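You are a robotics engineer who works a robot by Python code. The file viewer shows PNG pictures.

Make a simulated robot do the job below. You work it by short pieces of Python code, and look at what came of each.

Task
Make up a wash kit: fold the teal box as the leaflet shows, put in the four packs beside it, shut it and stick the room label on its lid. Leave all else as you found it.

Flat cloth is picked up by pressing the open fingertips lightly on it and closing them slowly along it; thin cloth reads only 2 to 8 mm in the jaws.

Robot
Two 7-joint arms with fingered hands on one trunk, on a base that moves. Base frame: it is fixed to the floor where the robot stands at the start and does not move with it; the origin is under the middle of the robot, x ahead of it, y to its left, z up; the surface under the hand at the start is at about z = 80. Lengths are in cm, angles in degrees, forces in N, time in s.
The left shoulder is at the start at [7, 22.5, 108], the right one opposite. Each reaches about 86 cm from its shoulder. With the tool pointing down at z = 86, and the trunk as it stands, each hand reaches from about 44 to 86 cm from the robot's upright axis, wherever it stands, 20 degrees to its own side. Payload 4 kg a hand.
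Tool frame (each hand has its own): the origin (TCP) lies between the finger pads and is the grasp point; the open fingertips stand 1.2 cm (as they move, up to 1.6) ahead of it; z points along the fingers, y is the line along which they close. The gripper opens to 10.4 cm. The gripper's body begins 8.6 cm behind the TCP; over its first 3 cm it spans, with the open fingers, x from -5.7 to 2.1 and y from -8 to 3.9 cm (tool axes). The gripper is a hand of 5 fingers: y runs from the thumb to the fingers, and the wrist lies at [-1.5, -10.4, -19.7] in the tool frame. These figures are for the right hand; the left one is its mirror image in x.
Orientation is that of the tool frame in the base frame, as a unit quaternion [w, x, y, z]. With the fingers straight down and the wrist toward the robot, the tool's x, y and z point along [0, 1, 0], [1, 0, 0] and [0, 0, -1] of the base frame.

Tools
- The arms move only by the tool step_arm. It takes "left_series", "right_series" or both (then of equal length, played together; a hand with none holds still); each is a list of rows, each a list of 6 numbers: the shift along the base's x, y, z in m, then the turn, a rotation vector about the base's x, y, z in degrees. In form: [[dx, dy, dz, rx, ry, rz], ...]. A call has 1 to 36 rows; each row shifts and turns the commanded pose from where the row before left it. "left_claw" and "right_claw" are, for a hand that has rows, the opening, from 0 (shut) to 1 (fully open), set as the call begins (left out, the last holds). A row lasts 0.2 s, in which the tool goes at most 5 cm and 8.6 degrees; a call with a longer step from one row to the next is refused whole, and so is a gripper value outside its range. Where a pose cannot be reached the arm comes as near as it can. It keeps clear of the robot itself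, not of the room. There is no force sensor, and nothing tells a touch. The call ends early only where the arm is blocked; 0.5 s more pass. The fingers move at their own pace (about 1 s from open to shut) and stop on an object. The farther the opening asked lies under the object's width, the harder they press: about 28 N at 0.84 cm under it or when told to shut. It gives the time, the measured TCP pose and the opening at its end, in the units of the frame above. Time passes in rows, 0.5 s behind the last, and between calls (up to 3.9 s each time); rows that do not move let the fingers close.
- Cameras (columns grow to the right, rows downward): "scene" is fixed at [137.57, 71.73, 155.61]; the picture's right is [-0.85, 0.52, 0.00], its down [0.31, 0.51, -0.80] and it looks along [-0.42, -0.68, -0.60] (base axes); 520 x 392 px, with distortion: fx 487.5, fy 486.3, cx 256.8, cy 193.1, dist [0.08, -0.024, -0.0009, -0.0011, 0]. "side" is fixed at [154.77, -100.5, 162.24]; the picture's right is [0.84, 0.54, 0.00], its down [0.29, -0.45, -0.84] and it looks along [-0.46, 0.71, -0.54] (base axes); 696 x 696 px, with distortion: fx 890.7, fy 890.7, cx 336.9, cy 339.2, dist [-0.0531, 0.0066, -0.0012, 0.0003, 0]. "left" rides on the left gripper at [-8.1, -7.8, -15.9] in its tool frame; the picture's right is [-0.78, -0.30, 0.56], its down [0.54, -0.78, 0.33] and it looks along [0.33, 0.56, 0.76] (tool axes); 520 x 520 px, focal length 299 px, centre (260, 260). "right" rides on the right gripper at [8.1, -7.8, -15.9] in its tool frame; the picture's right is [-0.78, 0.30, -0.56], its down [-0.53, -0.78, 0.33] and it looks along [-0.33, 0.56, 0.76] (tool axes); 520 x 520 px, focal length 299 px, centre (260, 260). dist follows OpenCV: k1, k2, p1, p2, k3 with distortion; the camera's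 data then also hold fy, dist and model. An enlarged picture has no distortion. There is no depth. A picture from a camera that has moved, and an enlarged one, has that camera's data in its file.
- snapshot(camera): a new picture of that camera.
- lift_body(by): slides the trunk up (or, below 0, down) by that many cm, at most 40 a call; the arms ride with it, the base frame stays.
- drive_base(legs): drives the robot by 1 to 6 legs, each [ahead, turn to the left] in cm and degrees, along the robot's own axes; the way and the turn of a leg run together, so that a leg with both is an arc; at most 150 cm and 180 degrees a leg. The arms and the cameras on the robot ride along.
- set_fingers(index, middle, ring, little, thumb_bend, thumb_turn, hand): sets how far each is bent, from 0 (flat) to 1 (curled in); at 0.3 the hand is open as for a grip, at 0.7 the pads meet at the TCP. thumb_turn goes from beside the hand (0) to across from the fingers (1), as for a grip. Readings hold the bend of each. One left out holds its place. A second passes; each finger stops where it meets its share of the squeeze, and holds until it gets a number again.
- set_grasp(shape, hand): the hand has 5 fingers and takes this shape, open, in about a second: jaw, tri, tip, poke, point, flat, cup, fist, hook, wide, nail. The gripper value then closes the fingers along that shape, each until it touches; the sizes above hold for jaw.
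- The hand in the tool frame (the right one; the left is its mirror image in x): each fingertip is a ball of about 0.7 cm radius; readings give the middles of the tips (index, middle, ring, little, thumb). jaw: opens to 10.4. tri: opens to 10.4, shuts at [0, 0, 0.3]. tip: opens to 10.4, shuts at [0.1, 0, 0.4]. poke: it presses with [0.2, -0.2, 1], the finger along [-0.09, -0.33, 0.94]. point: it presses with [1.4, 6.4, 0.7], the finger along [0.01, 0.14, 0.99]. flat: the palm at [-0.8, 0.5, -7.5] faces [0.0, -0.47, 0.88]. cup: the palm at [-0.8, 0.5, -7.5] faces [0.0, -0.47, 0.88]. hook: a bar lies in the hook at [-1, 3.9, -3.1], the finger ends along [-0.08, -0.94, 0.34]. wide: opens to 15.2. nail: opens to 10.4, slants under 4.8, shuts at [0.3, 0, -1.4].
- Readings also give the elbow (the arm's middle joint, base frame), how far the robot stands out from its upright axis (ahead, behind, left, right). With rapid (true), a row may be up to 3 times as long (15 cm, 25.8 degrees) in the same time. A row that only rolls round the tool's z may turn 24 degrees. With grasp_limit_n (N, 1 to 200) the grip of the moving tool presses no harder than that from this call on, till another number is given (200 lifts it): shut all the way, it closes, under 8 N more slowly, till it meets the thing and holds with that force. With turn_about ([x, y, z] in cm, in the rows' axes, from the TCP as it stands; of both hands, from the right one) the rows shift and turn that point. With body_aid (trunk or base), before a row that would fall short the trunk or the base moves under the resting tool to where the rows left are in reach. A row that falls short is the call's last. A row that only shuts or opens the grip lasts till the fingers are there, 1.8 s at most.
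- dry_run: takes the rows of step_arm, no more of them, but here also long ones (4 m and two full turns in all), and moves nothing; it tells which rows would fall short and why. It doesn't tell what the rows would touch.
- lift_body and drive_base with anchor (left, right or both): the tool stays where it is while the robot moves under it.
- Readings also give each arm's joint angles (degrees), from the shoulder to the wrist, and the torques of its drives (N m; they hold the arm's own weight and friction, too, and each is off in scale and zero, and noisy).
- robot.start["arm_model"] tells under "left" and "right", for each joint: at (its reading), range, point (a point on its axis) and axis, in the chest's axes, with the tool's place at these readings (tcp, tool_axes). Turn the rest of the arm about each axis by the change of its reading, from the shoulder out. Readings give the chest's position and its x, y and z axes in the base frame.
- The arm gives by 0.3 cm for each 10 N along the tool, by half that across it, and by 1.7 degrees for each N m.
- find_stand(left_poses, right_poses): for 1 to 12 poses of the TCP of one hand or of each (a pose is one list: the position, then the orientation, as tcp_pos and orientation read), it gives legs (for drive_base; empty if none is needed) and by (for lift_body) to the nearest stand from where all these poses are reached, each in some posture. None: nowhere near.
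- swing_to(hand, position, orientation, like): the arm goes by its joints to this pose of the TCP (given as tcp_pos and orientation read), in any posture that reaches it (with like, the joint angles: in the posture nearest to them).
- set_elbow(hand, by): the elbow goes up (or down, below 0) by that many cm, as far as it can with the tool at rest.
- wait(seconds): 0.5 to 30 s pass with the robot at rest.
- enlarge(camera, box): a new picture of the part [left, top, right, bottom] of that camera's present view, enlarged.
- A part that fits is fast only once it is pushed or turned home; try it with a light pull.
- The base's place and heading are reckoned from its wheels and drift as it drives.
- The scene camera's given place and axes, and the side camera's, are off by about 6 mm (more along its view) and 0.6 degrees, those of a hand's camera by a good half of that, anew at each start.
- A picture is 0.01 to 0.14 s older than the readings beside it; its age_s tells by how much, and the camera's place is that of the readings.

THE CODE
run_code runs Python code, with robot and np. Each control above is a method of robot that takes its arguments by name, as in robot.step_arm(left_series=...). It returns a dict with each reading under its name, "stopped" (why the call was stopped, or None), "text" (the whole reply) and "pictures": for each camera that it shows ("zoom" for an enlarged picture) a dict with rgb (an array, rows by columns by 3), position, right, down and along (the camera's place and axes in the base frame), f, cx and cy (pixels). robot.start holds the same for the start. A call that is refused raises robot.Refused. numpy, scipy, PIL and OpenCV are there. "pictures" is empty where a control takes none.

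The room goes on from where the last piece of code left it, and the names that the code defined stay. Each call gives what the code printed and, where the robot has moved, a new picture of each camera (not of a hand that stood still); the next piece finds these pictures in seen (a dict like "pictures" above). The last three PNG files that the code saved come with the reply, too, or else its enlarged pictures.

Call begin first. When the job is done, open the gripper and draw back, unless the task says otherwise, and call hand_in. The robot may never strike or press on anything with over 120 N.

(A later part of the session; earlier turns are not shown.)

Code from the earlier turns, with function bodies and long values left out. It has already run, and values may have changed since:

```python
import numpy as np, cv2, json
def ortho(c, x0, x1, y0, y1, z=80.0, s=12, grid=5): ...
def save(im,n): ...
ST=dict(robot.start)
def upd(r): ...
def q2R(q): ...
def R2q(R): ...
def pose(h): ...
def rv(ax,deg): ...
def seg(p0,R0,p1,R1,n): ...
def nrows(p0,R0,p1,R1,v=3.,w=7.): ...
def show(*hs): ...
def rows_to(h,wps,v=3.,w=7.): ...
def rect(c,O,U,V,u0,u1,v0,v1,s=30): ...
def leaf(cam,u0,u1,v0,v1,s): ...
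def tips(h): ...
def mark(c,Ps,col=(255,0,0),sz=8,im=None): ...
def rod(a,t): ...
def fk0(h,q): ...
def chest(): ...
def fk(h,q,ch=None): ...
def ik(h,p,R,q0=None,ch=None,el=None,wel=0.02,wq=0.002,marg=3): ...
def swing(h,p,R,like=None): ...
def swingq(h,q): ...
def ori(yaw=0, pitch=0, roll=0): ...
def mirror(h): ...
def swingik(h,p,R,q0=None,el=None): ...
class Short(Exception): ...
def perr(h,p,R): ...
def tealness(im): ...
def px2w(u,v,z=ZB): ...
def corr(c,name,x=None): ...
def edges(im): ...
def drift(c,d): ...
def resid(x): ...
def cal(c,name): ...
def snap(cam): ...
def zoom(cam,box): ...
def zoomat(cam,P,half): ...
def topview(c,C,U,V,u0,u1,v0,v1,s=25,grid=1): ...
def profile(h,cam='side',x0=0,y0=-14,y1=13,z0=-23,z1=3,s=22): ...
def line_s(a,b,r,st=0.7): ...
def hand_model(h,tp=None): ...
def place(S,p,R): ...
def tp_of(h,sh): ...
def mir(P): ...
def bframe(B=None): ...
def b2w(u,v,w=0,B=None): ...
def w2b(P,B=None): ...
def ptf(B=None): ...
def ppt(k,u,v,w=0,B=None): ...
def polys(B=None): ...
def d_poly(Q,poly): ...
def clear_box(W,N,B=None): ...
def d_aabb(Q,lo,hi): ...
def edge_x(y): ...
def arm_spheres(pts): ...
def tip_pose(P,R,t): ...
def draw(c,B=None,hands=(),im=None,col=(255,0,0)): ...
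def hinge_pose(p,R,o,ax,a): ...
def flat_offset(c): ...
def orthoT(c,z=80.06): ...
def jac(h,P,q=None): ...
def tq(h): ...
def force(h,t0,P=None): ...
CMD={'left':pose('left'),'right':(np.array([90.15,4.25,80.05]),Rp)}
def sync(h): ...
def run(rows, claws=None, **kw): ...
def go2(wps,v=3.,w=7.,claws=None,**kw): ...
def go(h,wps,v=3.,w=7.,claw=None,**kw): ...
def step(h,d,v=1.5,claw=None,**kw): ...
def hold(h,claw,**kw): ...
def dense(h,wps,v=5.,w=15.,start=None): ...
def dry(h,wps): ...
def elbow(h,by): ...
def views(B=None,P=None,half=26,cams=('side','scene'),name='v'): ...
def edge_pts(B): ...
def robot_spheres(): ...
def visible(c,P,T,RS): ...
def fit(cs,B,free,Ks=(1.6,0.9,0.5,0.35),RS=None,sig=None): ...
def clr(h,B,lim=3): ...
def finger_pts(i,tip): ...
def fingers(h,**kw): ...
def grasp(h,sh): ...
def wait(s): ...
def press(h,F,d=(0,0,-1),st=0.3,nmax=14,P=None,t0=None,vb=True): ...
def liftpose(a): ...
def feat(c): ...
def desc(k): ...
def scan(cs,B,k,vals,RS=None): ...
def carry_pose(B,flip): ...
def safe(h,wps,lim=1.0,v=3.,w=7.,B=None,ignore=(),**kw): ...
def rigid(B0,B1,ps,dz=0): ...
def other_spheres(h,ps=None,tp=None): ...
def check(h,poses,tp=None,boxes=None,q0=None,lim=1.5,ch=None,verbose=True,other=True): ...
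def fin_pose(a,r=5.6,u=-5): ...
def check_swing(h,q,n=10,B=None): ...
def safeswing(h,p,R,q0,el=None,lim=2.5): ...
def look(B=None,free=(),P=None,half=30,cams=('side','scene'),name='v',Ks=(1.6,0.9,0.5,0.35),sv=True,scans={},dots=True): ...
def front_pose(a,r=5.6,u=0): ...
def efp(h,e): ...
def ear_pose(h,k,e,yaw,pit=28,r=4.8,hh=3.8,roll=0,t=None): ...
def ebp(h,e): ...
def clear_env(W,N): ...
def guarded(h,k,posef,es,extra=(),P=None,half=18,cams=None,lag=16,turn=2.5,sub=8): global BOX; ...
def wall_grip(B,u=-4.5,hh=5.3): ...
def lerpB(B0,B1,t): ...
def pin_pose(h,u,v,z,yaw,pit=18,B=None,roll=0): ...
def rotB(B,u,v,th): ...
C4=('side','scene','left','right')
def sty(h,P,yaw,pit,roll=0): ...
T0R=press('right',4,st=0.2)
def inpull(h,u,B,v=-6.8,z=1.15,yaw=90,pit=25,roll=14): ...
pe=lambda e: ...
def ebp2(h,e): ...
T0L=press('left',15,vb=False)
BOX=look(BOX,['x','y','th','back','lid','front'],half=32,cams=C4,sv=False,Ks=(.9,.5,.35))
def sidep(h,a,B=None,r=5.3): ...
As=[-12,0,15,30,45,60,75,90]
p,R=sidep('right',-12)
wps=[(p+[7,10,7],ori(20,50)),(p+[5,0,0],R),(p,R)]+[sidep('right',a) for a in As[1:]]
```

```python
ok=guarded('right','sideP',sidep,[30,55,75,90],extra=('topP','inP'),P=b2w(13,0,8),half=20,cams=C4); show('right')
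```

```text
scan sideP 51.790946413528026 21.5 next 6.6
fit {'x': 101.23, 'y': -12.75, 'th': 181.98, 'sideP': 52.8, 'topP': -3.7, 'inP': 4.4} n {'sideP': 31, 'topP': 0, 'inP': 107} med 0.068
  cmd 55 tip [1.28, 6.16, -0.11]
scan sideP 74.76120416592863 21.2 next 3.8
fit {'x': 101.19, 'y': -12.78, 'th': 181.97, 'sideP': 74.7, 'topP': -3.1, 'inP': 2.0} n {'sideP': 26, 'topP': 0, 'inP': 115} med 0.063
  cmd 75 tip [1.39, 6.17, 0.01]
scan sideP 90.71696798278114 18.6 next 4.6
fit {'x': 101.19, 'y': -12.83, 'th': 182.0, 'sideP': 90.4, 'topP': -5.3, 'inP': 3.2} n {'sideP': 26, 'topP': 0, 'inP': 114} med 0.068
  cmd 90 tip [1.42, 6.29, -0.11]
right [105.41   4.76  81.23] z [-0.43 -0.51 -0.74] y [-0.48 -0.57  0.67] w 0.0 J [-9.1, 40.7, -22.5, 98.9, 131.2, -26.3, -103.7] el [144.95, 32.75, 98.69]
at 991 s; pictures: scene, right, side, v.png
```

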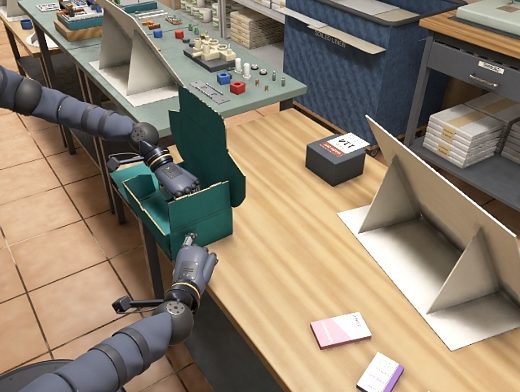

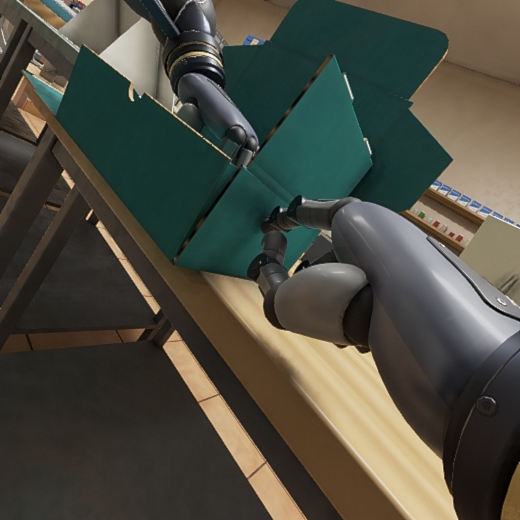

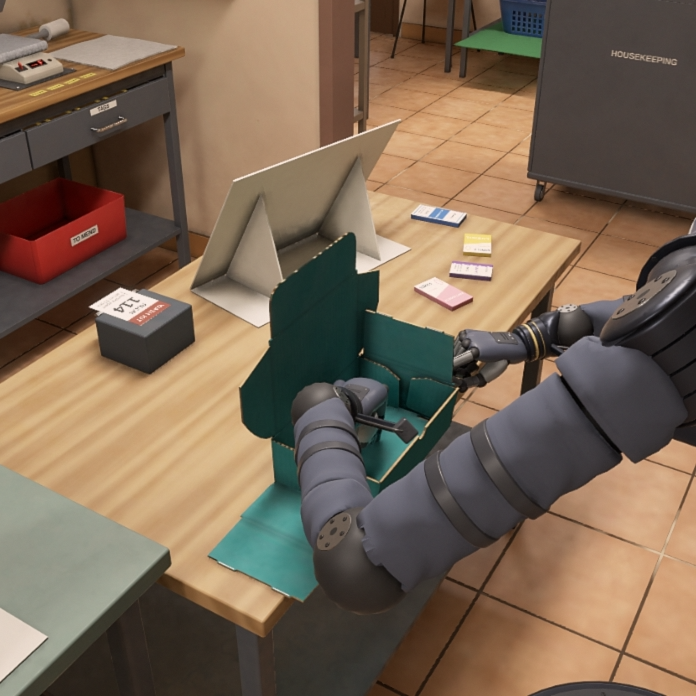

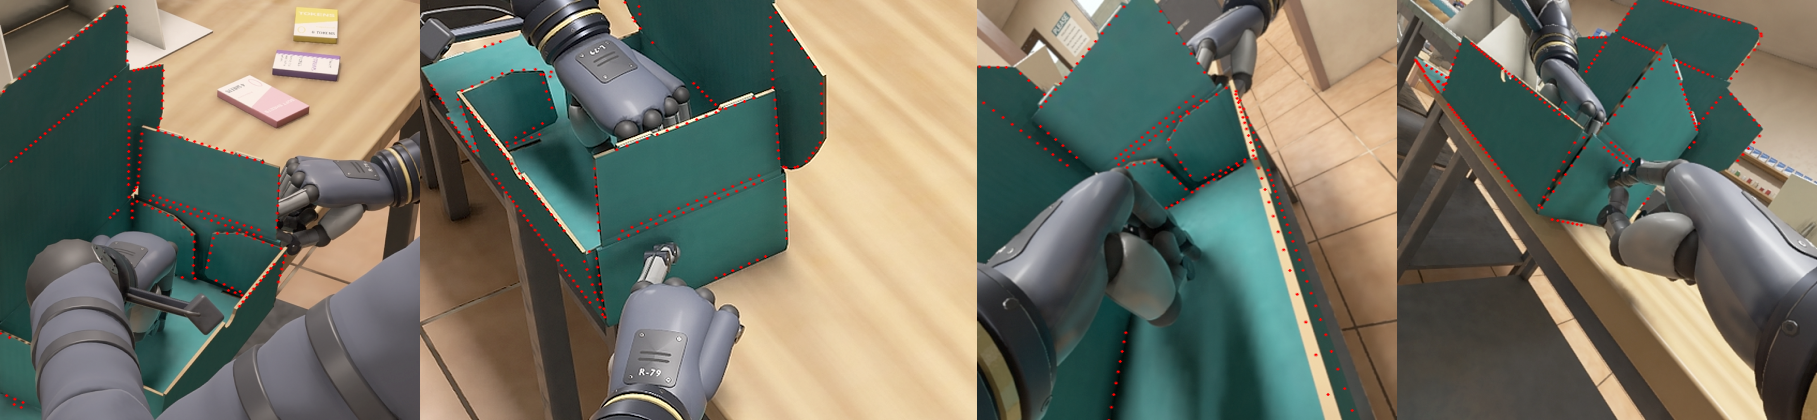

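```python
BOX.update(topP=0,inP=0)
go('right',[sidep('right',92)],v=0.5)
BOX=look(BOX,['x','y','th','front','sideP','back','lid'],P=b2w(10,0,8),half=22,cams=C4,scans={'front':(78,94)},Ks=(.9,.5,.35),sv=False)
wait(20)
go('right',[sidep('right',a) for a in (84,76,68,60,52)],v=1,w=4)
BOX=look(BOX,['x','y','th','front','sideP','back','lid'],P=b2w(10,0,8),half=22,cams=C4,scans={'sideP':(50,92),'front':(78,94)},Ks=(.9,.5,.35))
```

```text
scan front 84.0 16.9 next 6.4
fit {'x': 101.22, 'y': -12.78, 'th': 182.04, 'front': 84.8, 'sideP': 90.2, 'back': 88.9, 'lid': 1.2} n {'front': 130, 'sideP': 25, 'back': 12, 'lid': 0} med 0.06
scan sideP 68.0 23.0 next 5.6
scan front 84.0 14.7 next 3.5
fit {'x': 101.23, 'y': -12.82, 'th': 182.06, 'front': 85.1, 'sideP': 68.1, 'back': 88.6, 'lid': 1.4} n {'front': 115, 'sideP': 34, 'back': 12, 'lid': 0} med 0.063
at 1014 s; pictures: scene, right, side, v.png
```

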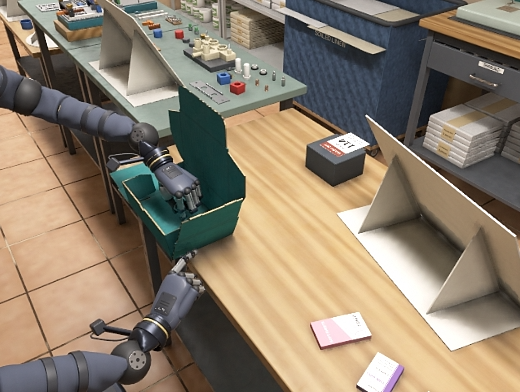

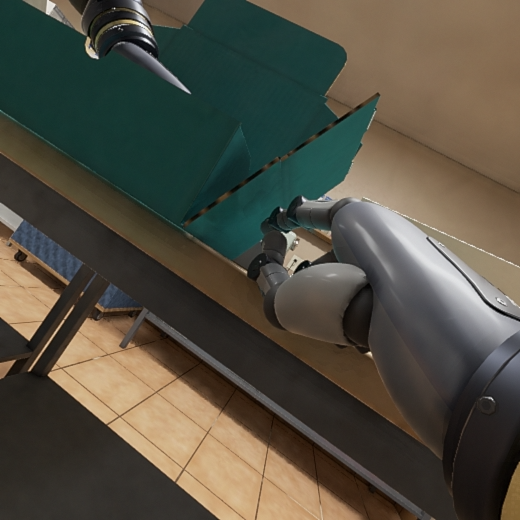

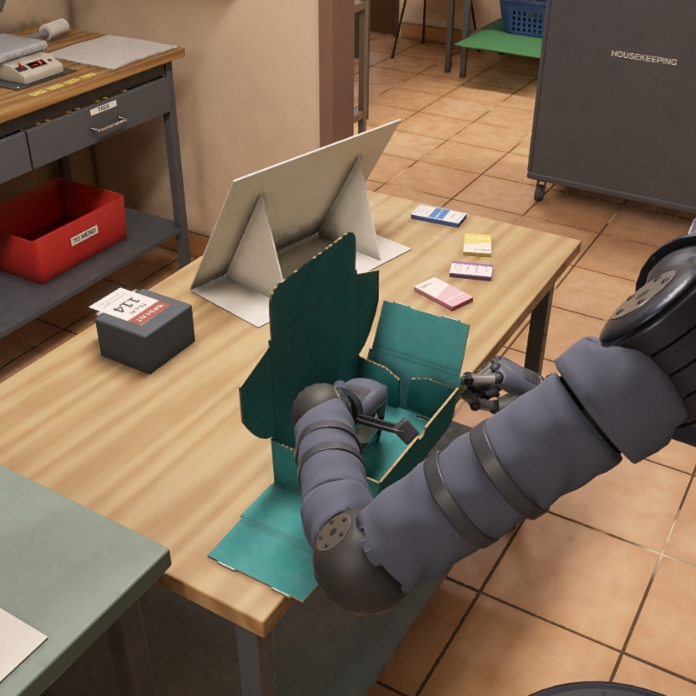

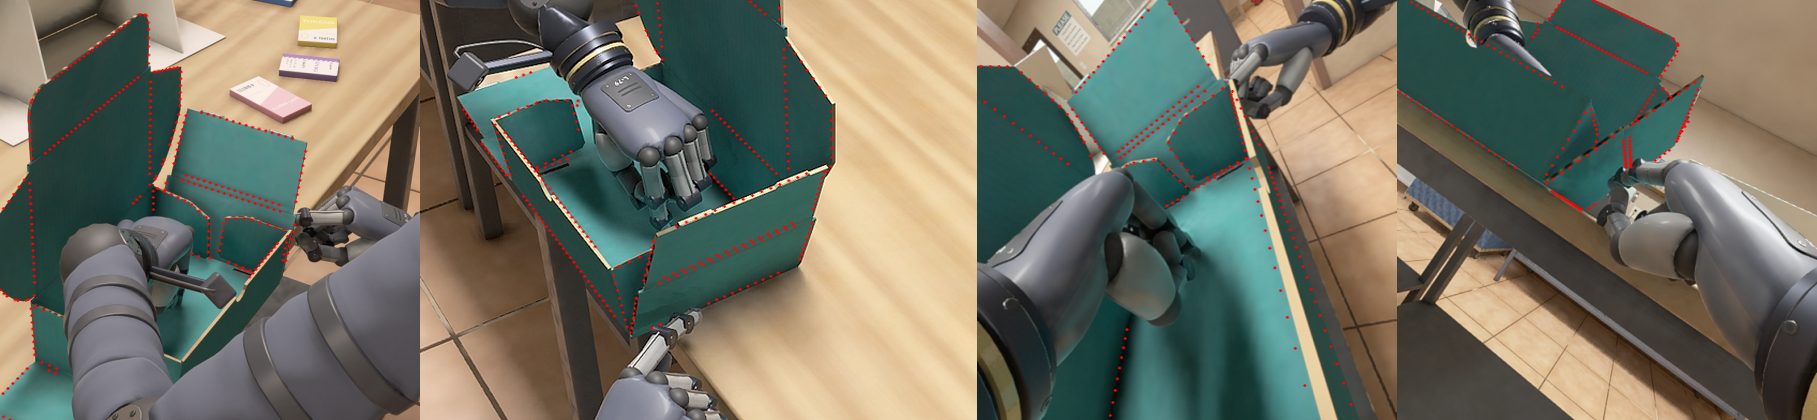

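```python
for u,v in ((-2.5,0),(-5,0),(-5,1.5)):
  for yaw in (40,55,70):
    for pit in (0,10):
        res=check('right',[pin_pose('right',u,v,80.87,yaw,pit)],tp=tp_of('right','poke'),boxes=[BOX],other=None,verbose=False,q0=[10,30,-20,95,70,-60,-50])
        q,e,c=res[0]
        print(u,v,yaw,pit,round(e,1),q.round(),{k:x for k,x in c.items() if x[0]<2.2 and k not in('table','base')})
```

```text
-2.5 0 40 0 0.0 [ 14.  -2. -33.  96.  10. -72.  -6.] {'front': (1.87, 'thumb0')}
-2.5 0 40 10 0.0 [  6.  -3. -27. 100.  11. -61. -14.] {'front': (0.99, 'thumb0')}
-2.5 0 55 0 0.0 [ 20.   3. -36.  93.  26. -71. -18.] {'lid': (1.71, 'palm')}
-2.5 0 55 10 0.0 [ 13.   4. -31.  96.  29. -62. -25.] {'front': (1.83, 'thumb0')}
-2.5 0 70 0 0.0 [ 26.   7. -39.  88.  40. -72. -31.] {'back': (2.11, 'little1'), 'lid': (1.54, 'palm'), 'inP': (2.17, 'arm')}
-2.5 0 70 10 0.0 [ 21.   9. -36.  90.  47. -63. -38.] {'lid': (2.16, 'palm'), 'inP': (0.46, 'arm')}
-5 0 40 0 0.0 [ 15.  -5. -34.  93.   7. -71.  -4.] {'front': (1.87, 'thumb0')}
-5 0 40 10 0.0 [  7.  -5. -30.  97.   8. -60. -11.] {'front': (0.99, 'thumb0')}
-5 0 55 0 0.0 [ 21.   0. -37.  90.  23. -71. -16.] {'lid': (1.71, 'palm')}
-5 0 55 10 0.0 [ 14.   1. -32.  94.  26. -61. -24.] {'front': (1.83, 'thumb0')}
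-5 0 70 0 0.0 [ 26.   3. -41.  86.  38. -71. -30.] {'back': (2.11, 'little1'), 'lid': (1.54, 'palm')}
-5 0 70 10 0.0 [ 21.   6. -37.  88.  44. -63. -37.] {'lid': (2.16, 'palm'), 'inP': (1.84, 'arm')}
-5 1.5 40 0 0.0 [ 18.  -5. -35.  90.   9. -70.  -4.] {'back': (1.15, 'little1'), 'lid': (0.7, 'palm')}
-5 1.5 40 10 0.0 [  9.  -7. -28.  95.   8. -60. -13.] {'back': (1.9, 'little1'), 'lid': (1.99, 'palm')}
-5 1.5 55 0 0.0 [ 23.  -0. -37.  87.  24. -70. -17.] {'back': (0.72, 'little1'), 'lid': (0.21, 'palm')}
-5 1.5 55 10 0.0 [ 16.   1. -32.  91.  28. -61. -24.] {'back': (1.33, 'little1'), 'lid': (1.2, 'palm')}
-5 1.5 70 0 0.0 [ 29.   3. -40.  82.  39. -70. -31.] {'back': (0.61, 'little1'), 'lid': (0.04, 'palm')}
-5 1.5 70 10 0.0 [ 24.   5. -37.  85.  46. -62. -38.] {'back': (1.04, 'little1'), 'lid': (0.66, 'palm'), 'inP': (1.22, 'arm')}
at 1014 s; pictures: none, as the robot has not moved
```

```python
p,R=CMD['right']
safe('right',[(p+[3,5,2],R),(np.array([110,18,88.]),ori(48,30))],lim=0.5)
grasp('right','poke')
step('left',[0,0,2.5],v=1)
safe('left',[pin_pose('left',2.5,0,93,-78),(np.array([107,-24,93.]),ori(-55,20)),(np.array([111,-40,88.]),ori(-45,25))],lim=0.8)
grasp('left','point'); show()
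safe('right',[(np.array([110,14,99.]),ori(55,15)),pin_pose('right',2,-3,99,55,8),pin_pose('right',-4,0,93,52,5),pin_pose('right',-4,0,82.2,52,5)],ignore=('base','table'))
go('right',[pin_pose('right',-4,0,81.35,52,5)],v=1)
T0R=press('right',15,vb=False); print(force('right',T0R),tips('right')[0])
BOX=look(BOX,['x','y','th','back','lid','front','sideP'],half=32,cams=C4,Ks=(.9,.5,.35)); show()
```

```text
left [111.13 -39.89  87.89] z [-0.3   0.29 -0.91] y [-0.64  0.64  0.42] w 0.01 J [-44.7, 75.7, 5.4, 118.1, 146.6, -13.1, -95.0] el [146.52, -65.14, 117.22]
right [110.06  18.14  88.18] z [-0.34 -0.37 -0.86] y [-0.58 -0.64  0.5 ] w 0.0 J [-35.2, 65.6, 3.5, 113.1, 136.7, -25.2, -90.8] el [148.76, 41.69, 112.11]
BAD (11, [104.7, -7.8, 99.2], 1.8, {})
BAD (12, [104.0, -10.6, 99.3], 4.7, {})
BAD (13, [103.3, -12.1, 97.8], 7.4, {})
BAD (14, [102.6, -13.6, 96.3], 10.0, {})
BAD (15, [101.9, -15.1, 94.8], 12.7, {})
BAD (16, [101.2, -16.7, 93.3], 15.3, {})
BAD (17, [101.2, -16.7, 90.6], 16.8, {})
BAD (18, [101.2, -16.7, 87.9], 18.5, {})
BAD (19, [101.2, -16.7, 85.2], 20.1, {})
BAD (20, [101.2, -16.7, 82.5], 21.9, {})
Traceback (most recent call last):
  File "code121", line 8, in <module>
    safe('right',[(np.array([110,14,99.]),ori(55,15)),pin_pose('right',2,-3,99,55,8),pin_pose('right',-4,0,93,52,5),pin_pose('right',-4,0,82.2,52,5)],ignore=('base','table'))
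    ~~~~^^^^^^^^^^^^^^^^^^^^^^^^^^^^^^^^^^^^^^^^^^^^^^^^^^^^^^^^^^^^^^^^^^^^^^^^^^^^^^^^^^^^^^^^^^^^^^^^^^^^^^^^^^^^^^^^^^^^^^^^^^^^^^^^^^^^^^^^^^^^^^^^^^^^^^^^^^^^^^^^^^^^^^
  File "code50", line 10, in safe
    raise Short('unsafe path')
Short: unsafe path
at 1025 s; pictures: scene, right, left, side
```

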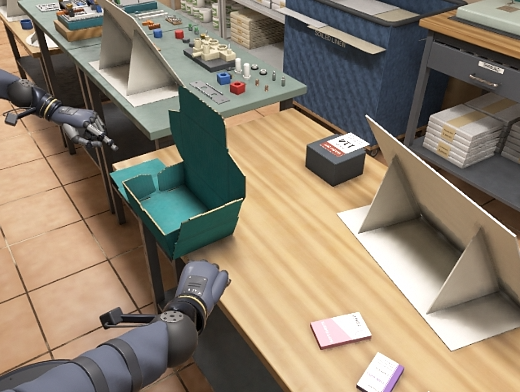

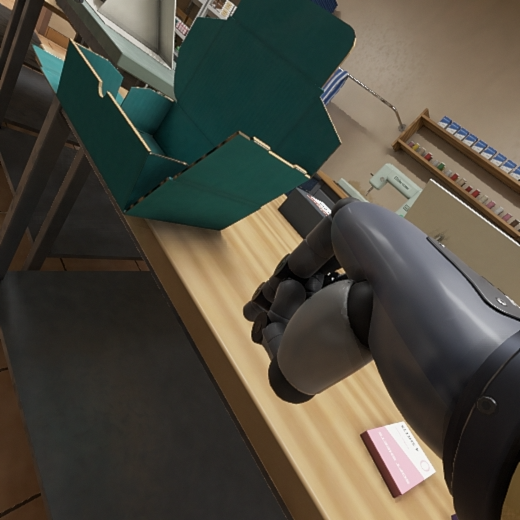

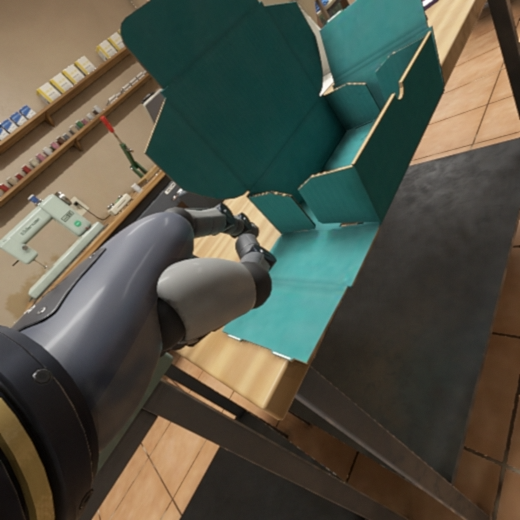

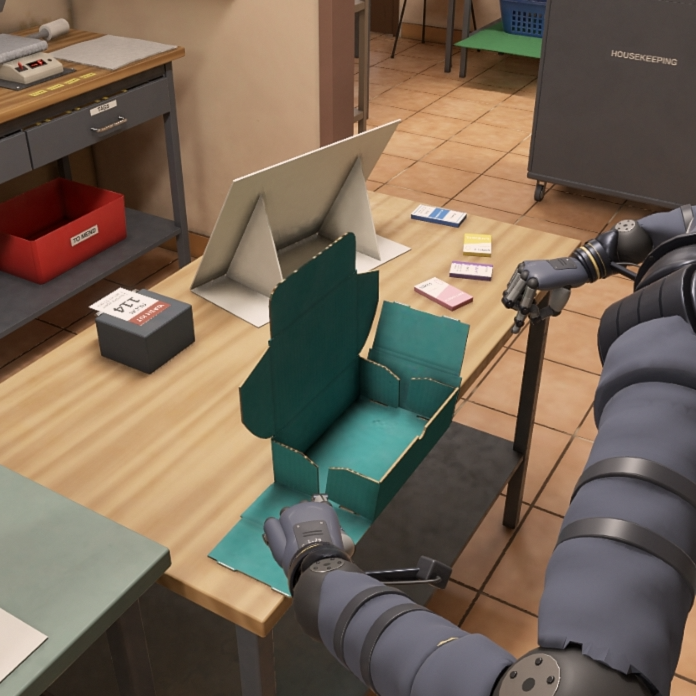

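```python
elbow('right',-14); elbow('left',-17); show()
wps=[(np.array([108,13,99.]),ori(62,12)),pin_pose('right',2,-3,99,58,8),pin_pose('right',-4,0,93,52,5),pin_pose('right',-4,0,82.2,52,5)]
res=check('right',dense('right',wps,5,15),lim=1.2)
```

```text
left [111.08 -39.94  87.88] z [-0.3   0.3  -0.91] y [-0.64  0.64  0.42] w 9.6 J [-28.0, 33.2, 21.3, 118.1, 87.8, -55.9, -58.5] el [153.3, -52.23, 99.37]
right [110.05  18.19  88.17] z [-0.34 -0.37 -0.86] y [-0.58 -0.64  0.5 ] w 0.0 J [-24.5, 32.1, 20.8, 113.1, 95.5, -58.4, -67.0] el [152.57, 29.99, 98.33]
0 [109.3  16.3  91.7] ik 0.0 [-19  39  17 119  89 -61 -54] el [149.  33. 100.] {}
1 [108.7  14.7  95.3] ik 0.0 [-11  46  12 122  86 -67 -43] el [145.  36. 102.] {}
2 [108.  13.  99.] ik 0.0 [  3  50   3 124  86 -75 -33] el [140.  37. 104.] {}
3 [107.2   8.3  99.1] ik 0.0 [ 11  46  -6 126  77 -76 -24] el [136.  35. 102.] {}
4 [106.4   3.6  99.1] ik 0.0 [ 18  39 -15 127  68 -79 -17] el [133.  32. 100.] {}
5 [105.6  -1.1  99.2] ik 0.0 [ 24  32 -23 127  59 -82 -10] el [130.  29.  99.] {}
6 [104.8  -5.9  99.2] ik 0.0 [ 28  25 -29 124  51 -84  -5] el [127.  25.  98.] {}
7 [104.  -10.6  99.3] ik 0.0 [ 32  18 -35 120  45 -86  -2] el [124.  21.  98.] {}
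8 [102.6 -13.6  96.3] ik 0.0 [ 32  13 -40 114  37 -83   0] el [124.  18.  98.] {}
9 [101.2 -16.7  93.3] ik 0.0 [ 32   9 -44 107  31 -80   2] el [124.  15.  97.] {}
10 [101.2 -16.7  89.7] ik 0.0 [ 29  10 -45 104  29 -74   1] el [126.  16.  96.] {}
11 [101.2 -16.7  86.1] ik 0.0 [ 26  10 -46 100  28 -69  -1] el [127.  16.  96.] {}
12 [101.2 -16.7  82.5] ik 0.0 [ 24  10 -47  96  27 -63  -3] el [128.  16.  95.] {}
at 1028 s; pictures: scene, left, side
```

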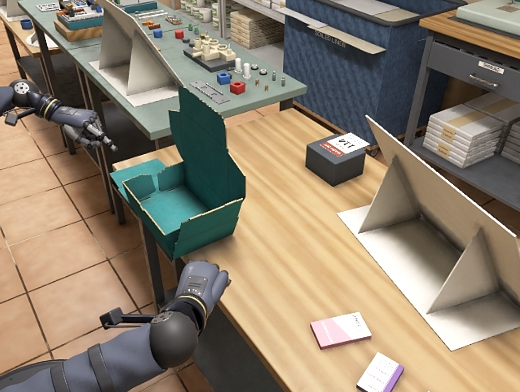

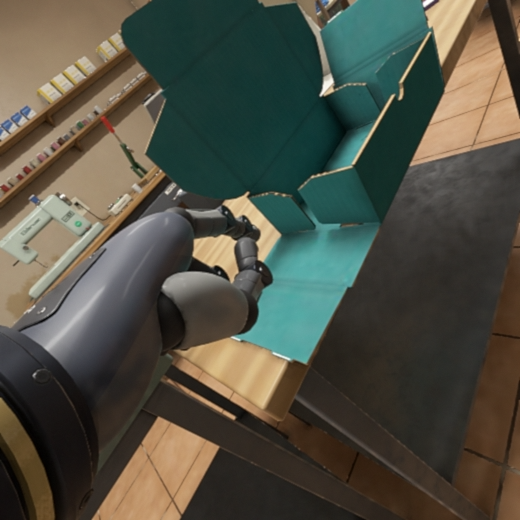

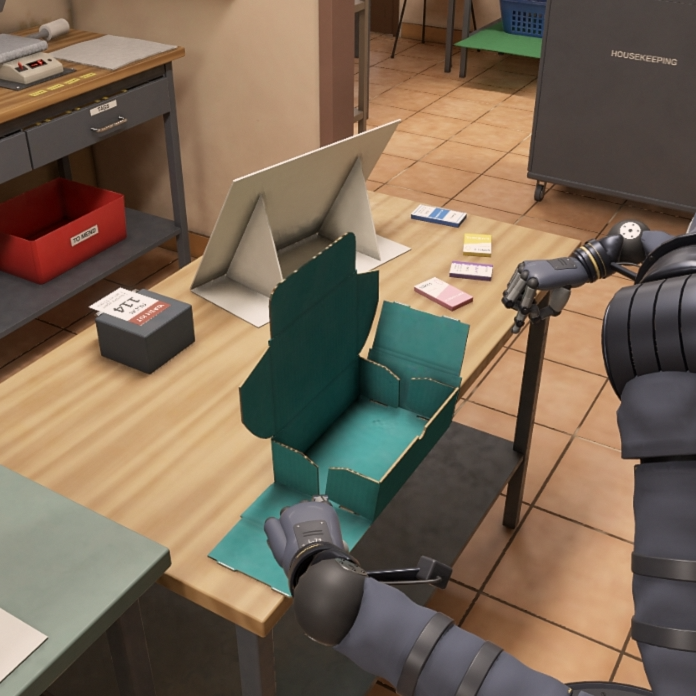

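```python
print(ST['left_fingertips'],ST['right_fingertips'])
safe('right',wps[:3],ignore=('base','table')); show('right')
safe('right',wps[3:],ignore=('base','table'))
go('right',[pin_pose('right',-4,0,81.35,52,5)],v=1)
T0R=press('right',15,vb=False); print(force('right',T0R),tips('right')[0])
BOX=look(BOX,['x','y','th','back','lid','front','sideP'],half=32,cams=C4,Ks=(.9,.5,.35)); show()
As=[-12,0,15,30,45,60,75,90]
res=check('left',[sidep('left',a) for a in As],boxes=[dict(BOX,sideM=max(a,0)) for a in As],lim=1.5)
p,R=sidep('left',-12)
wl=[(p+[8,-6,8],ori(-20,48)),(p+[5,0,0],R),(p,R)]+[sidep('left',a) for a in As[1:]]
dry('left',wl);
```

```text
[[-1.44, 6.19, -0.03], [0.94, -0.73, -5.72], [2.52, -1.03, -6.16], [3.61, -0.94, -6.76], [-1.74, 3.08, -2.68]] [[0.14, -0.12, 0.36], [-0.92, -0.43, -4.69], [-2.48, -0.73, -5.54], [-3.73, -0.87, -6.2], [0.57, -0.35, -4.06]]
right [101.11 -16.5   93.3 ] z [-0.06 -0.07 -1.  ] y [-0.61 -0.79  0.09] w 0.0 J [34.8, 11.9, -47.3, 107.2, 32.9, -77.5, 5.8] el [123.06, 17.07, 98.34]
[-2.39  2.02 17.31] [101.39 -16.68  81.06]
fit {'x': 101.18, 'y': -12.69, 'th': 182.07, 'back': 89.4, 'lid': 0.5, 'front': 84.9, 'sideP': 69.0} n {'back': 26, 'lid': 0, 'front': 99, 'sideP': 27} med 0.067
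left [111.17 -39.89  87.9 ] z [-0.3   0.29 -0.91] y [-0.64  0.64  0.42] w 9.6 J [-28.0, 33.4, 21.1, 118.0, 87.8, -55.7, -58.6] el [153.67, -52.05, 99.23]
right [101.02 -16.72  81.31] z [-0.07 -0.08 -0.99] y [-0.61 -0.79  0.11] w 0.0 J [26.1, 12.7, -51.1, 94.4, 28.3, -57.9, -0.5] el [127.26, 17.46, 95.81]
0 [110.1 -31.2  72. ] ik 0.0 [-17  19 -30  67  33  64 -15] el [150. -43.  94.] {'table': (0.85, 'index3'), 'sideM': (1.47, 'index3')}
1 [110.1 -31.5  73.1] ik 0.0 [-18  20 -29  70  33  63 -16] el [151. -44.  94.] {'table': (0.85, 'index3'), 'sideM': (0.39, 'index3'), 'topM': (1.47, 'index2')}
2 [110.2 -31.7  74.6] ik 0.0 [-20  24 -28  76  34  58 -16] el [152. -46.  95.] {'table': (0.9, 'index3'), 'sideM': (0.34, 'index3'), 'topM': (1.44, 'index2')}
3 [109.4 -31.8  76.2] ik 0.0 [-20  31 -30  84  34  50 -12] el [151. -50.  97.] {'table': (1.28, 'index3'), 'sideM': (0.21, 'index3'), 'topM': (1.09, 'index2')}
4 [108.5 -31.6  77.7] ik 0.0 [-19  39 -32  89  34  43  -8] el [149. -53.  99.] {'sideM': (0.09, 'index3'), 'topM': (1.08, 'index2'), 'inM': (1.42, 'index2')}
5 [107.8 -31.2  79.1] ik 0.0 [-16  46 -35  94  34  35  -3] el [147. -56. 101.] {'sideM': (0.08, 'index3'), 'topM': (1.28, 'index2')}
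6 [107.2 -30.6  80.2] ik 0.0 [ -9  54 -40  98  32  28   4] el [144. -59. 104.] {'sideM': (0.07, 'index3'), 'topM': (1.49, 'index3')}
7 [106.4 -29.9  81.1] ik 0.0 [  3  60 -50 100  27  22  15] el [140. -61. 107.] {'efM': (0.2, 'index3'), 'sideM': (0.08, 'index3')}
['every row is in reach']
at 1038 s; pictures: scene, right, side, v.png
```

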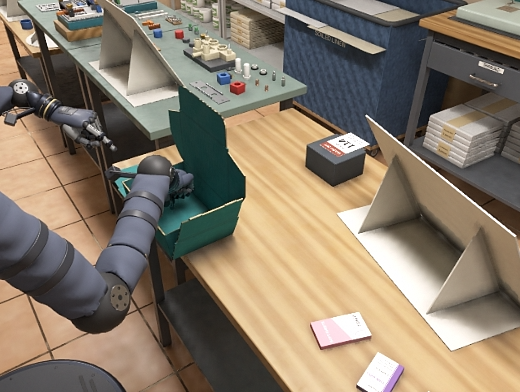

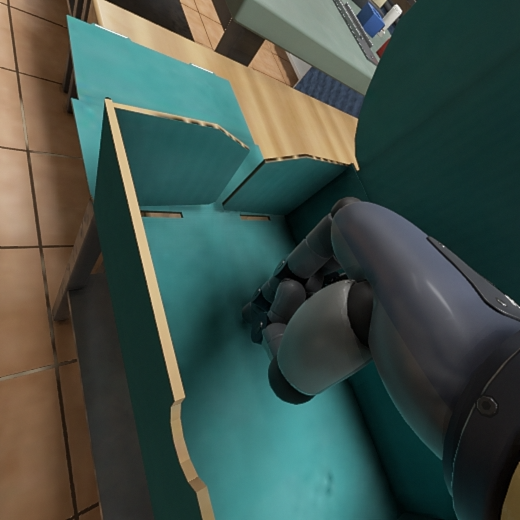

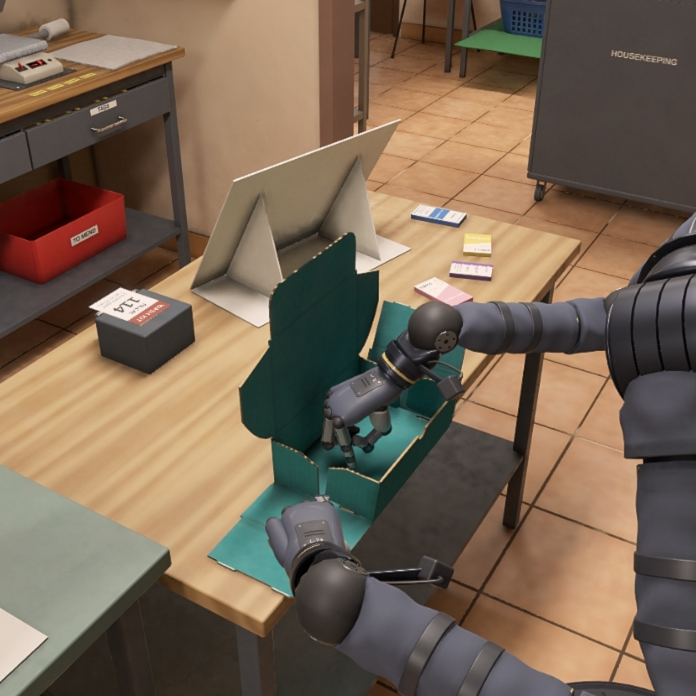

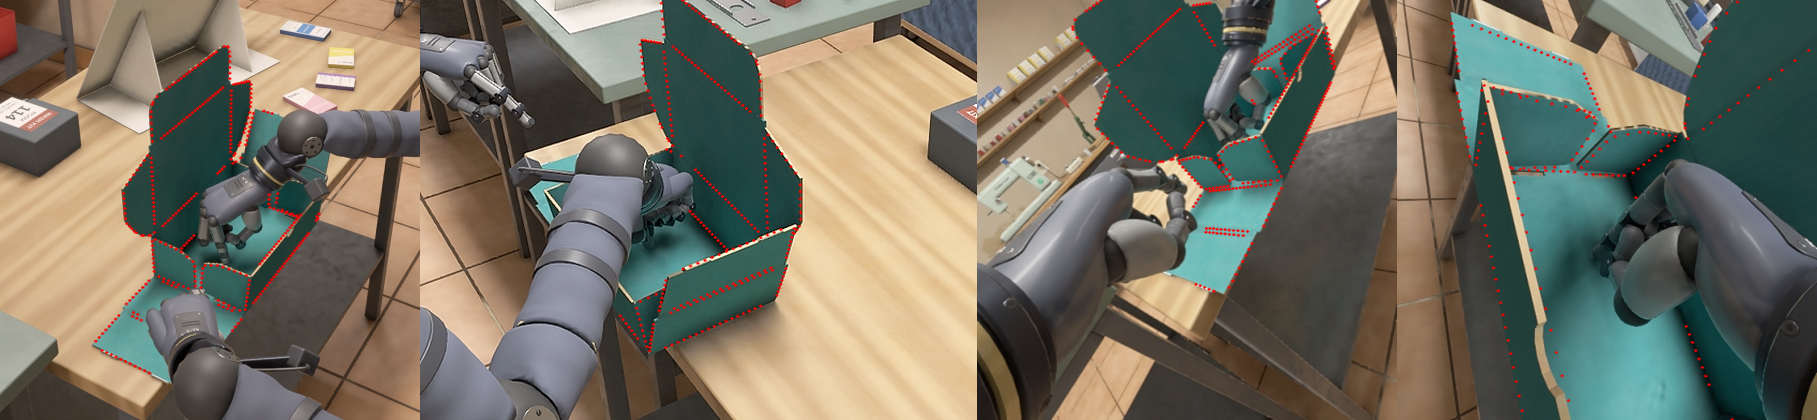

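```python
safe('left',wl[:2],lim=1.0); show('left')
safe('left',wl[2:3],lim=0.4,v=1.5); show('left')
ok=guarded('left','sideM',sidep,[-12,12,30,55,75],P=b2w(-15,-1,6),half=20,cams=C4); show('left')
```

```text
left [115.04 -31.15  72.16] z [-0.92  0.09 -0.37] y [-0.37  0.04  0.93] w 9.6 J [-26.4, -8.9, 16.7, 70.1, 153.9, -66.5, -162.7] el [155.29, -28.87, 93.88]
left [109.94 -31.06  71.9 ] z [-0.92  0.09 -0.37] y [-0.37  0.04  0.93] w 9.6 J [-21.0, -3.5, 8.6, 66.9, 163.3, -60.9, -168.1] el [152.54, -31.69, 92.42]
scan sideM 10.0 18.5 next 5.3
fit {'x': 101.27, 'y': -12.76, 'th': 182.22, 'sideM': 9.9} n {'sideM': 34} med 0.083
  cmd 12 tip [-1.33, 6.09, 0.1]
scan sideM 29.91831236586078 16.8 next 3.6
fit {'x': 101.53, 'y': -12.59, 'th': 182.14, 'sideM': 29.0} n {'sideM': 35} med 0.078
  cmd 30 tip [-1.42, 6.13, -0.12]
scan sideM 51.010219863569546 17.4 next 6.1
fit {'x': 101.49, 'y': -12.53, 'th': 182.21, 'sideM': 51.6} n {'sideM': 37} med 0.072
  cmd 55 tip [-1.29, 6.22, -0.06]
scan sideM 75.63575321665289 18.0 next 4.4
fit {'x': 101.49, 'y': -12.58, 'th': 182.06, 'sideM': 75.7} n {'sideM': 30} med 0.059
  cmd 75 tip [-1.36, 6.33, -0.13]
left [107.23 -30.54  80.05] z [-0.59  0.46 -0.67] y [-0.52  0.41  0.74] w 9.6 J [-23.0, 28.6, -5.4, 98.6, 136.1, -30.9, -117.2] el [151.79, -48.92, 96.43]
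at 1048 s; pictures: scene, left, side, v.png
```

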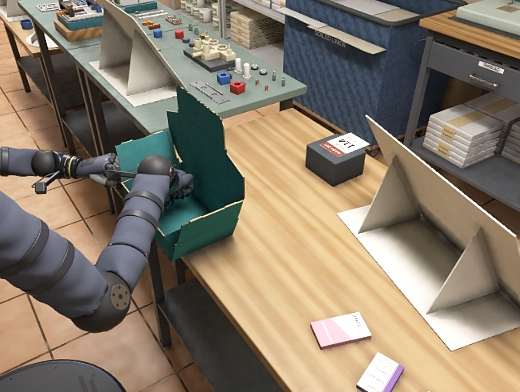

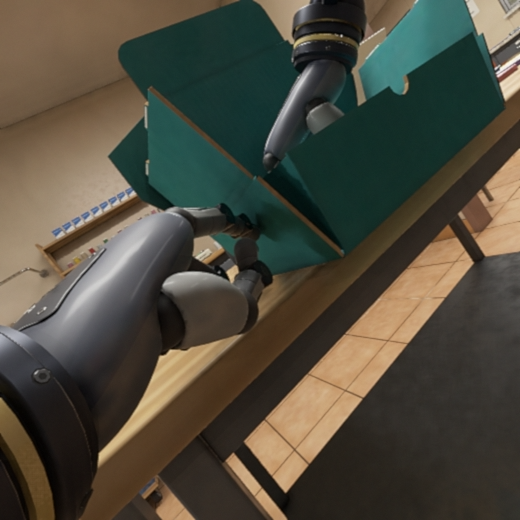

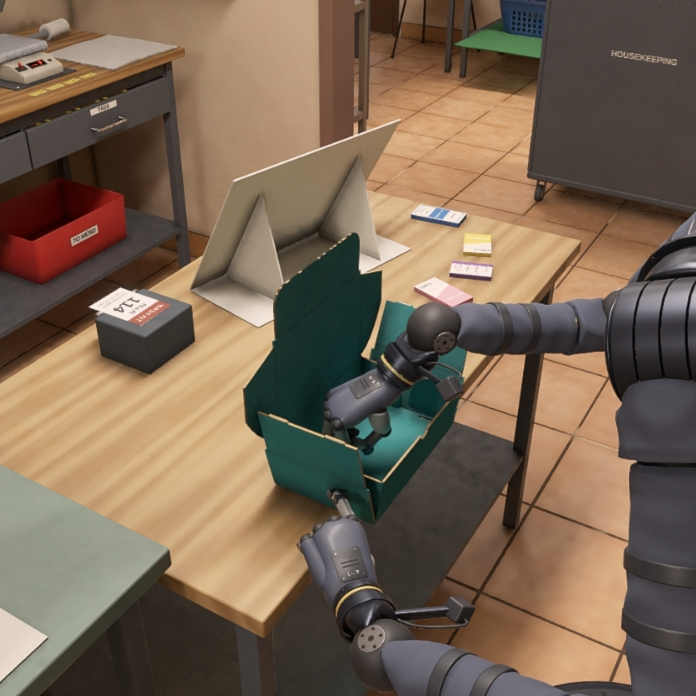

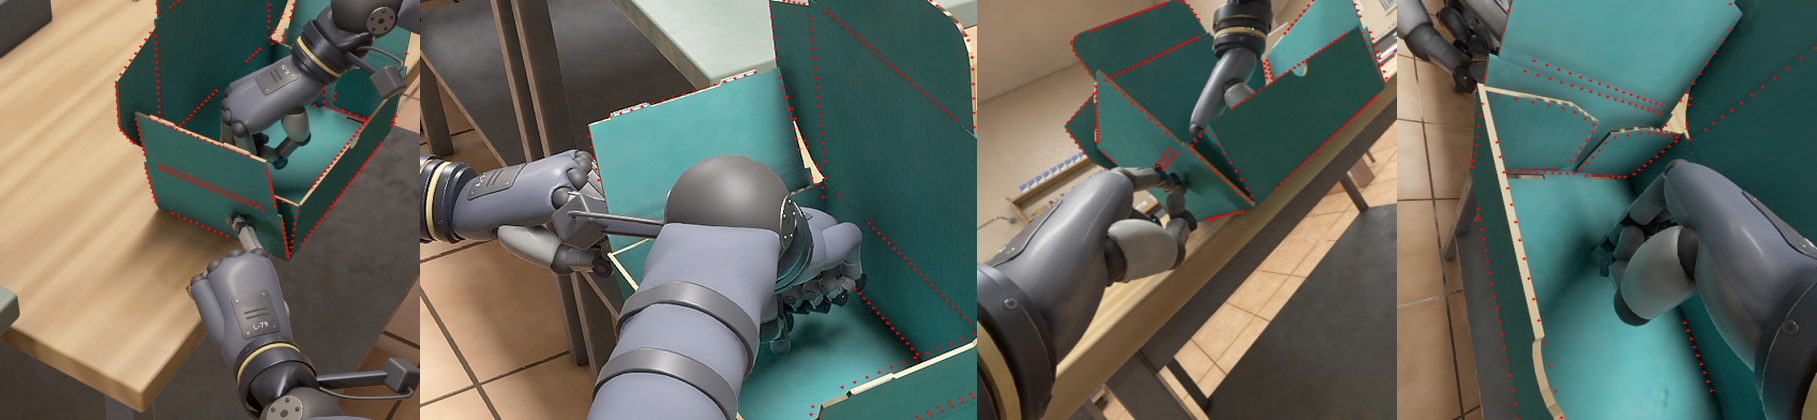

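```python
print(force('right',T0R),tips('right')[0],ST['right_fingertips'][0])
ok=guarded('left','sideM',sidep,[75,91],extra=('back','lid','front'),P=b2w(-12,0,8),half=22,cams=C4)
print(force('right',T0R),tips('right')[0])
wait(20)
go('left',[sidep('left',a) for a in (84,76,68,60,52)],v=1,w=4)
BOX=look(BOX,['x','y','th','front','sideM','back','lid'],P=b2w(-10,0,8),half=22,cams=C4,scans={'sideM':(50,92),'front':(78,94)},Ks=(.9,.5,.35))
```

```text
[-0.66 -2.01 14.  ] [102.01 -16.41  81.02] [0.4, -0.83, -0.1]
scan sideM 89.67389889246836 17.7 next 2.6
fit {'x': 101.48, 'y': -12.52, 'th': 182.12, 'sideM': 90.2, 'back': 89.5, 'lid': 0.7, 'front': 85.0} n {'sideM': 27, 'back': 10, 'lid': 0, 'front': 89} med 0.076
  cmd 91 tip [-1.33, 6.18, -0.02]
[-0.93 -0.58 14.37] [102.   -16.41  81.01]
scan sideM 72.0 9.1 next 4.4
scan front 78.0 7.3 next 2.6
fit {'x': 102.23, 'y': -11.68, 'th': 182.44, 'front': 84.5, 'sideM': 68.7, 'back': 89.5, 'lid': 1.6} n {'front': 73, 'sideM': 32, 'back': 9, 'lid': 0} med 0.068
at 1071 s; pictures: scene, left, side, v.png
```

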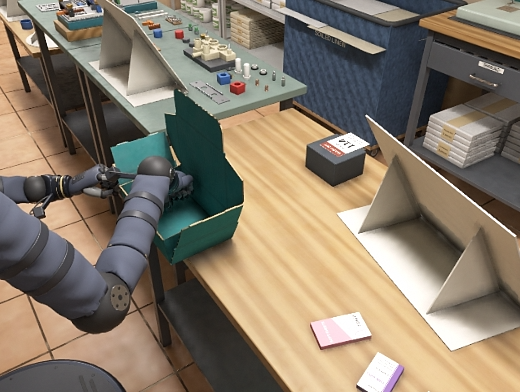

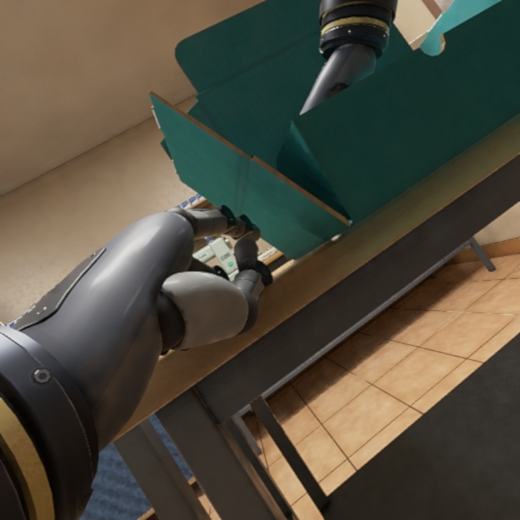

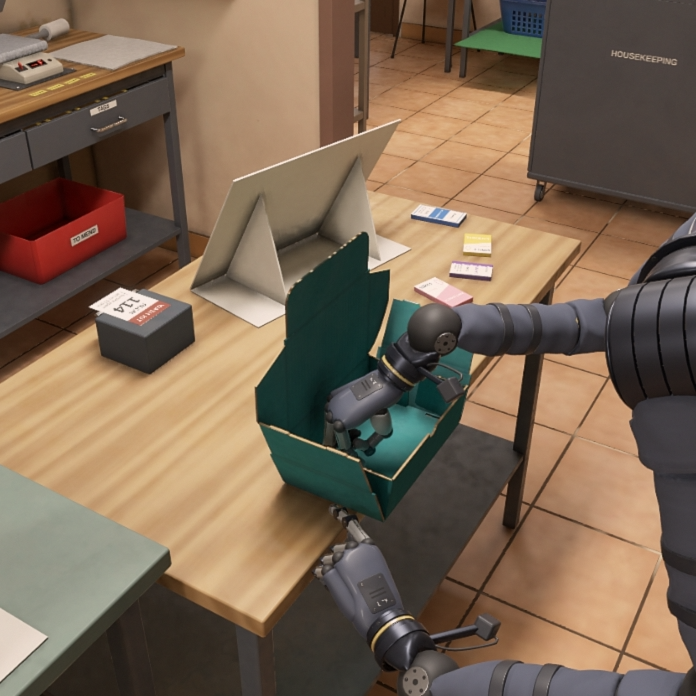

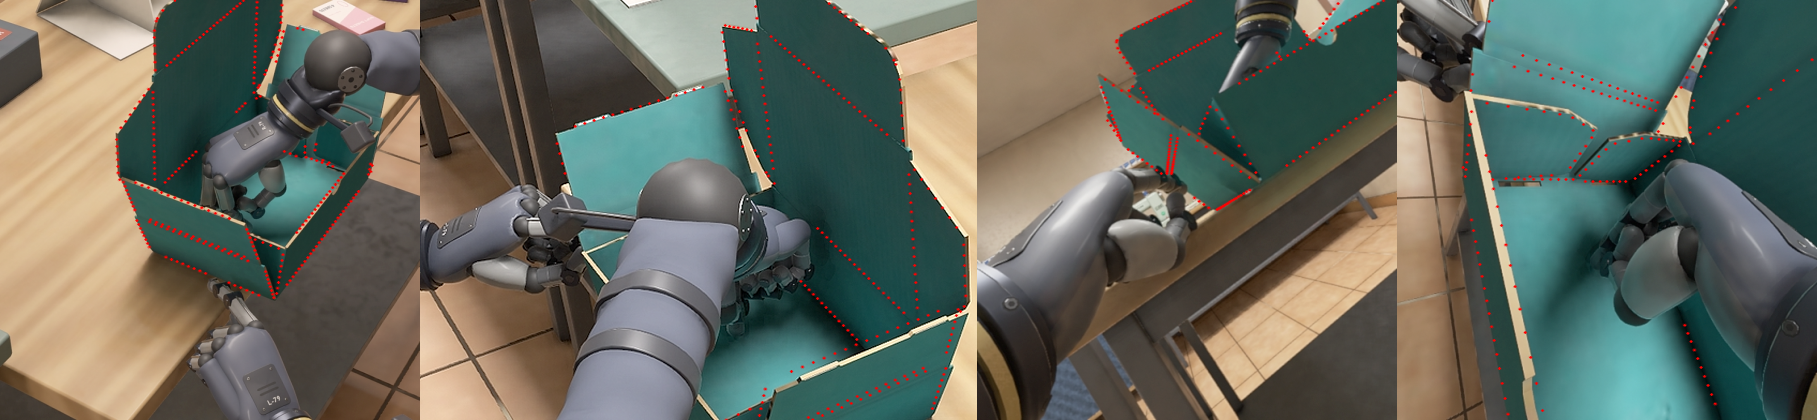

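```python
step('right',[0,0,2.5],v=1)
safe('right',[pin_pose('right',0,-1,96,55,8)],lim=0.8)
p,R=CMD['left']
BOX=look(BOX,['x','y','th','front','sideM','sideP','back','lid'],half=30,cams=C4,Ks=(.9,.5,.35),sv=False)
def fpush(d,B=BOX): return sty('left',ppt('front',0,-7.7-3.6,-0.85,B)+bframe(B)[1][:,1]*d,-28,48)
safe('left',[(p+[7,-1,2],R),fpush(-3),fpush(-0.3)],lim=0.15)
go('left',[fpush(3)],v=0.6)
B=look(dict(BOX,x=BOX['x']-3),['x','y','th','front'],half=30,cams=C4,scans={})
```

```text
fit {'x': 102.07, 'y': -11.67, 'th': 182.74, 'front': 81.7, 'sideM': 67.7, 'sideP': 67.2, 'back': 89.9, 'lid': 1.2} n {'front': 100, 'sideM': 35, 'sideP': 24, 'back': 32, 'lid': 0} med 0.052
fit {'x': 98.93, 'y': -11.87, 'th': 183.04, 'front': 83.2} n {'front': 101} med 0.056
at 1079 s; pictures: scene, right, left, side, v.png
```

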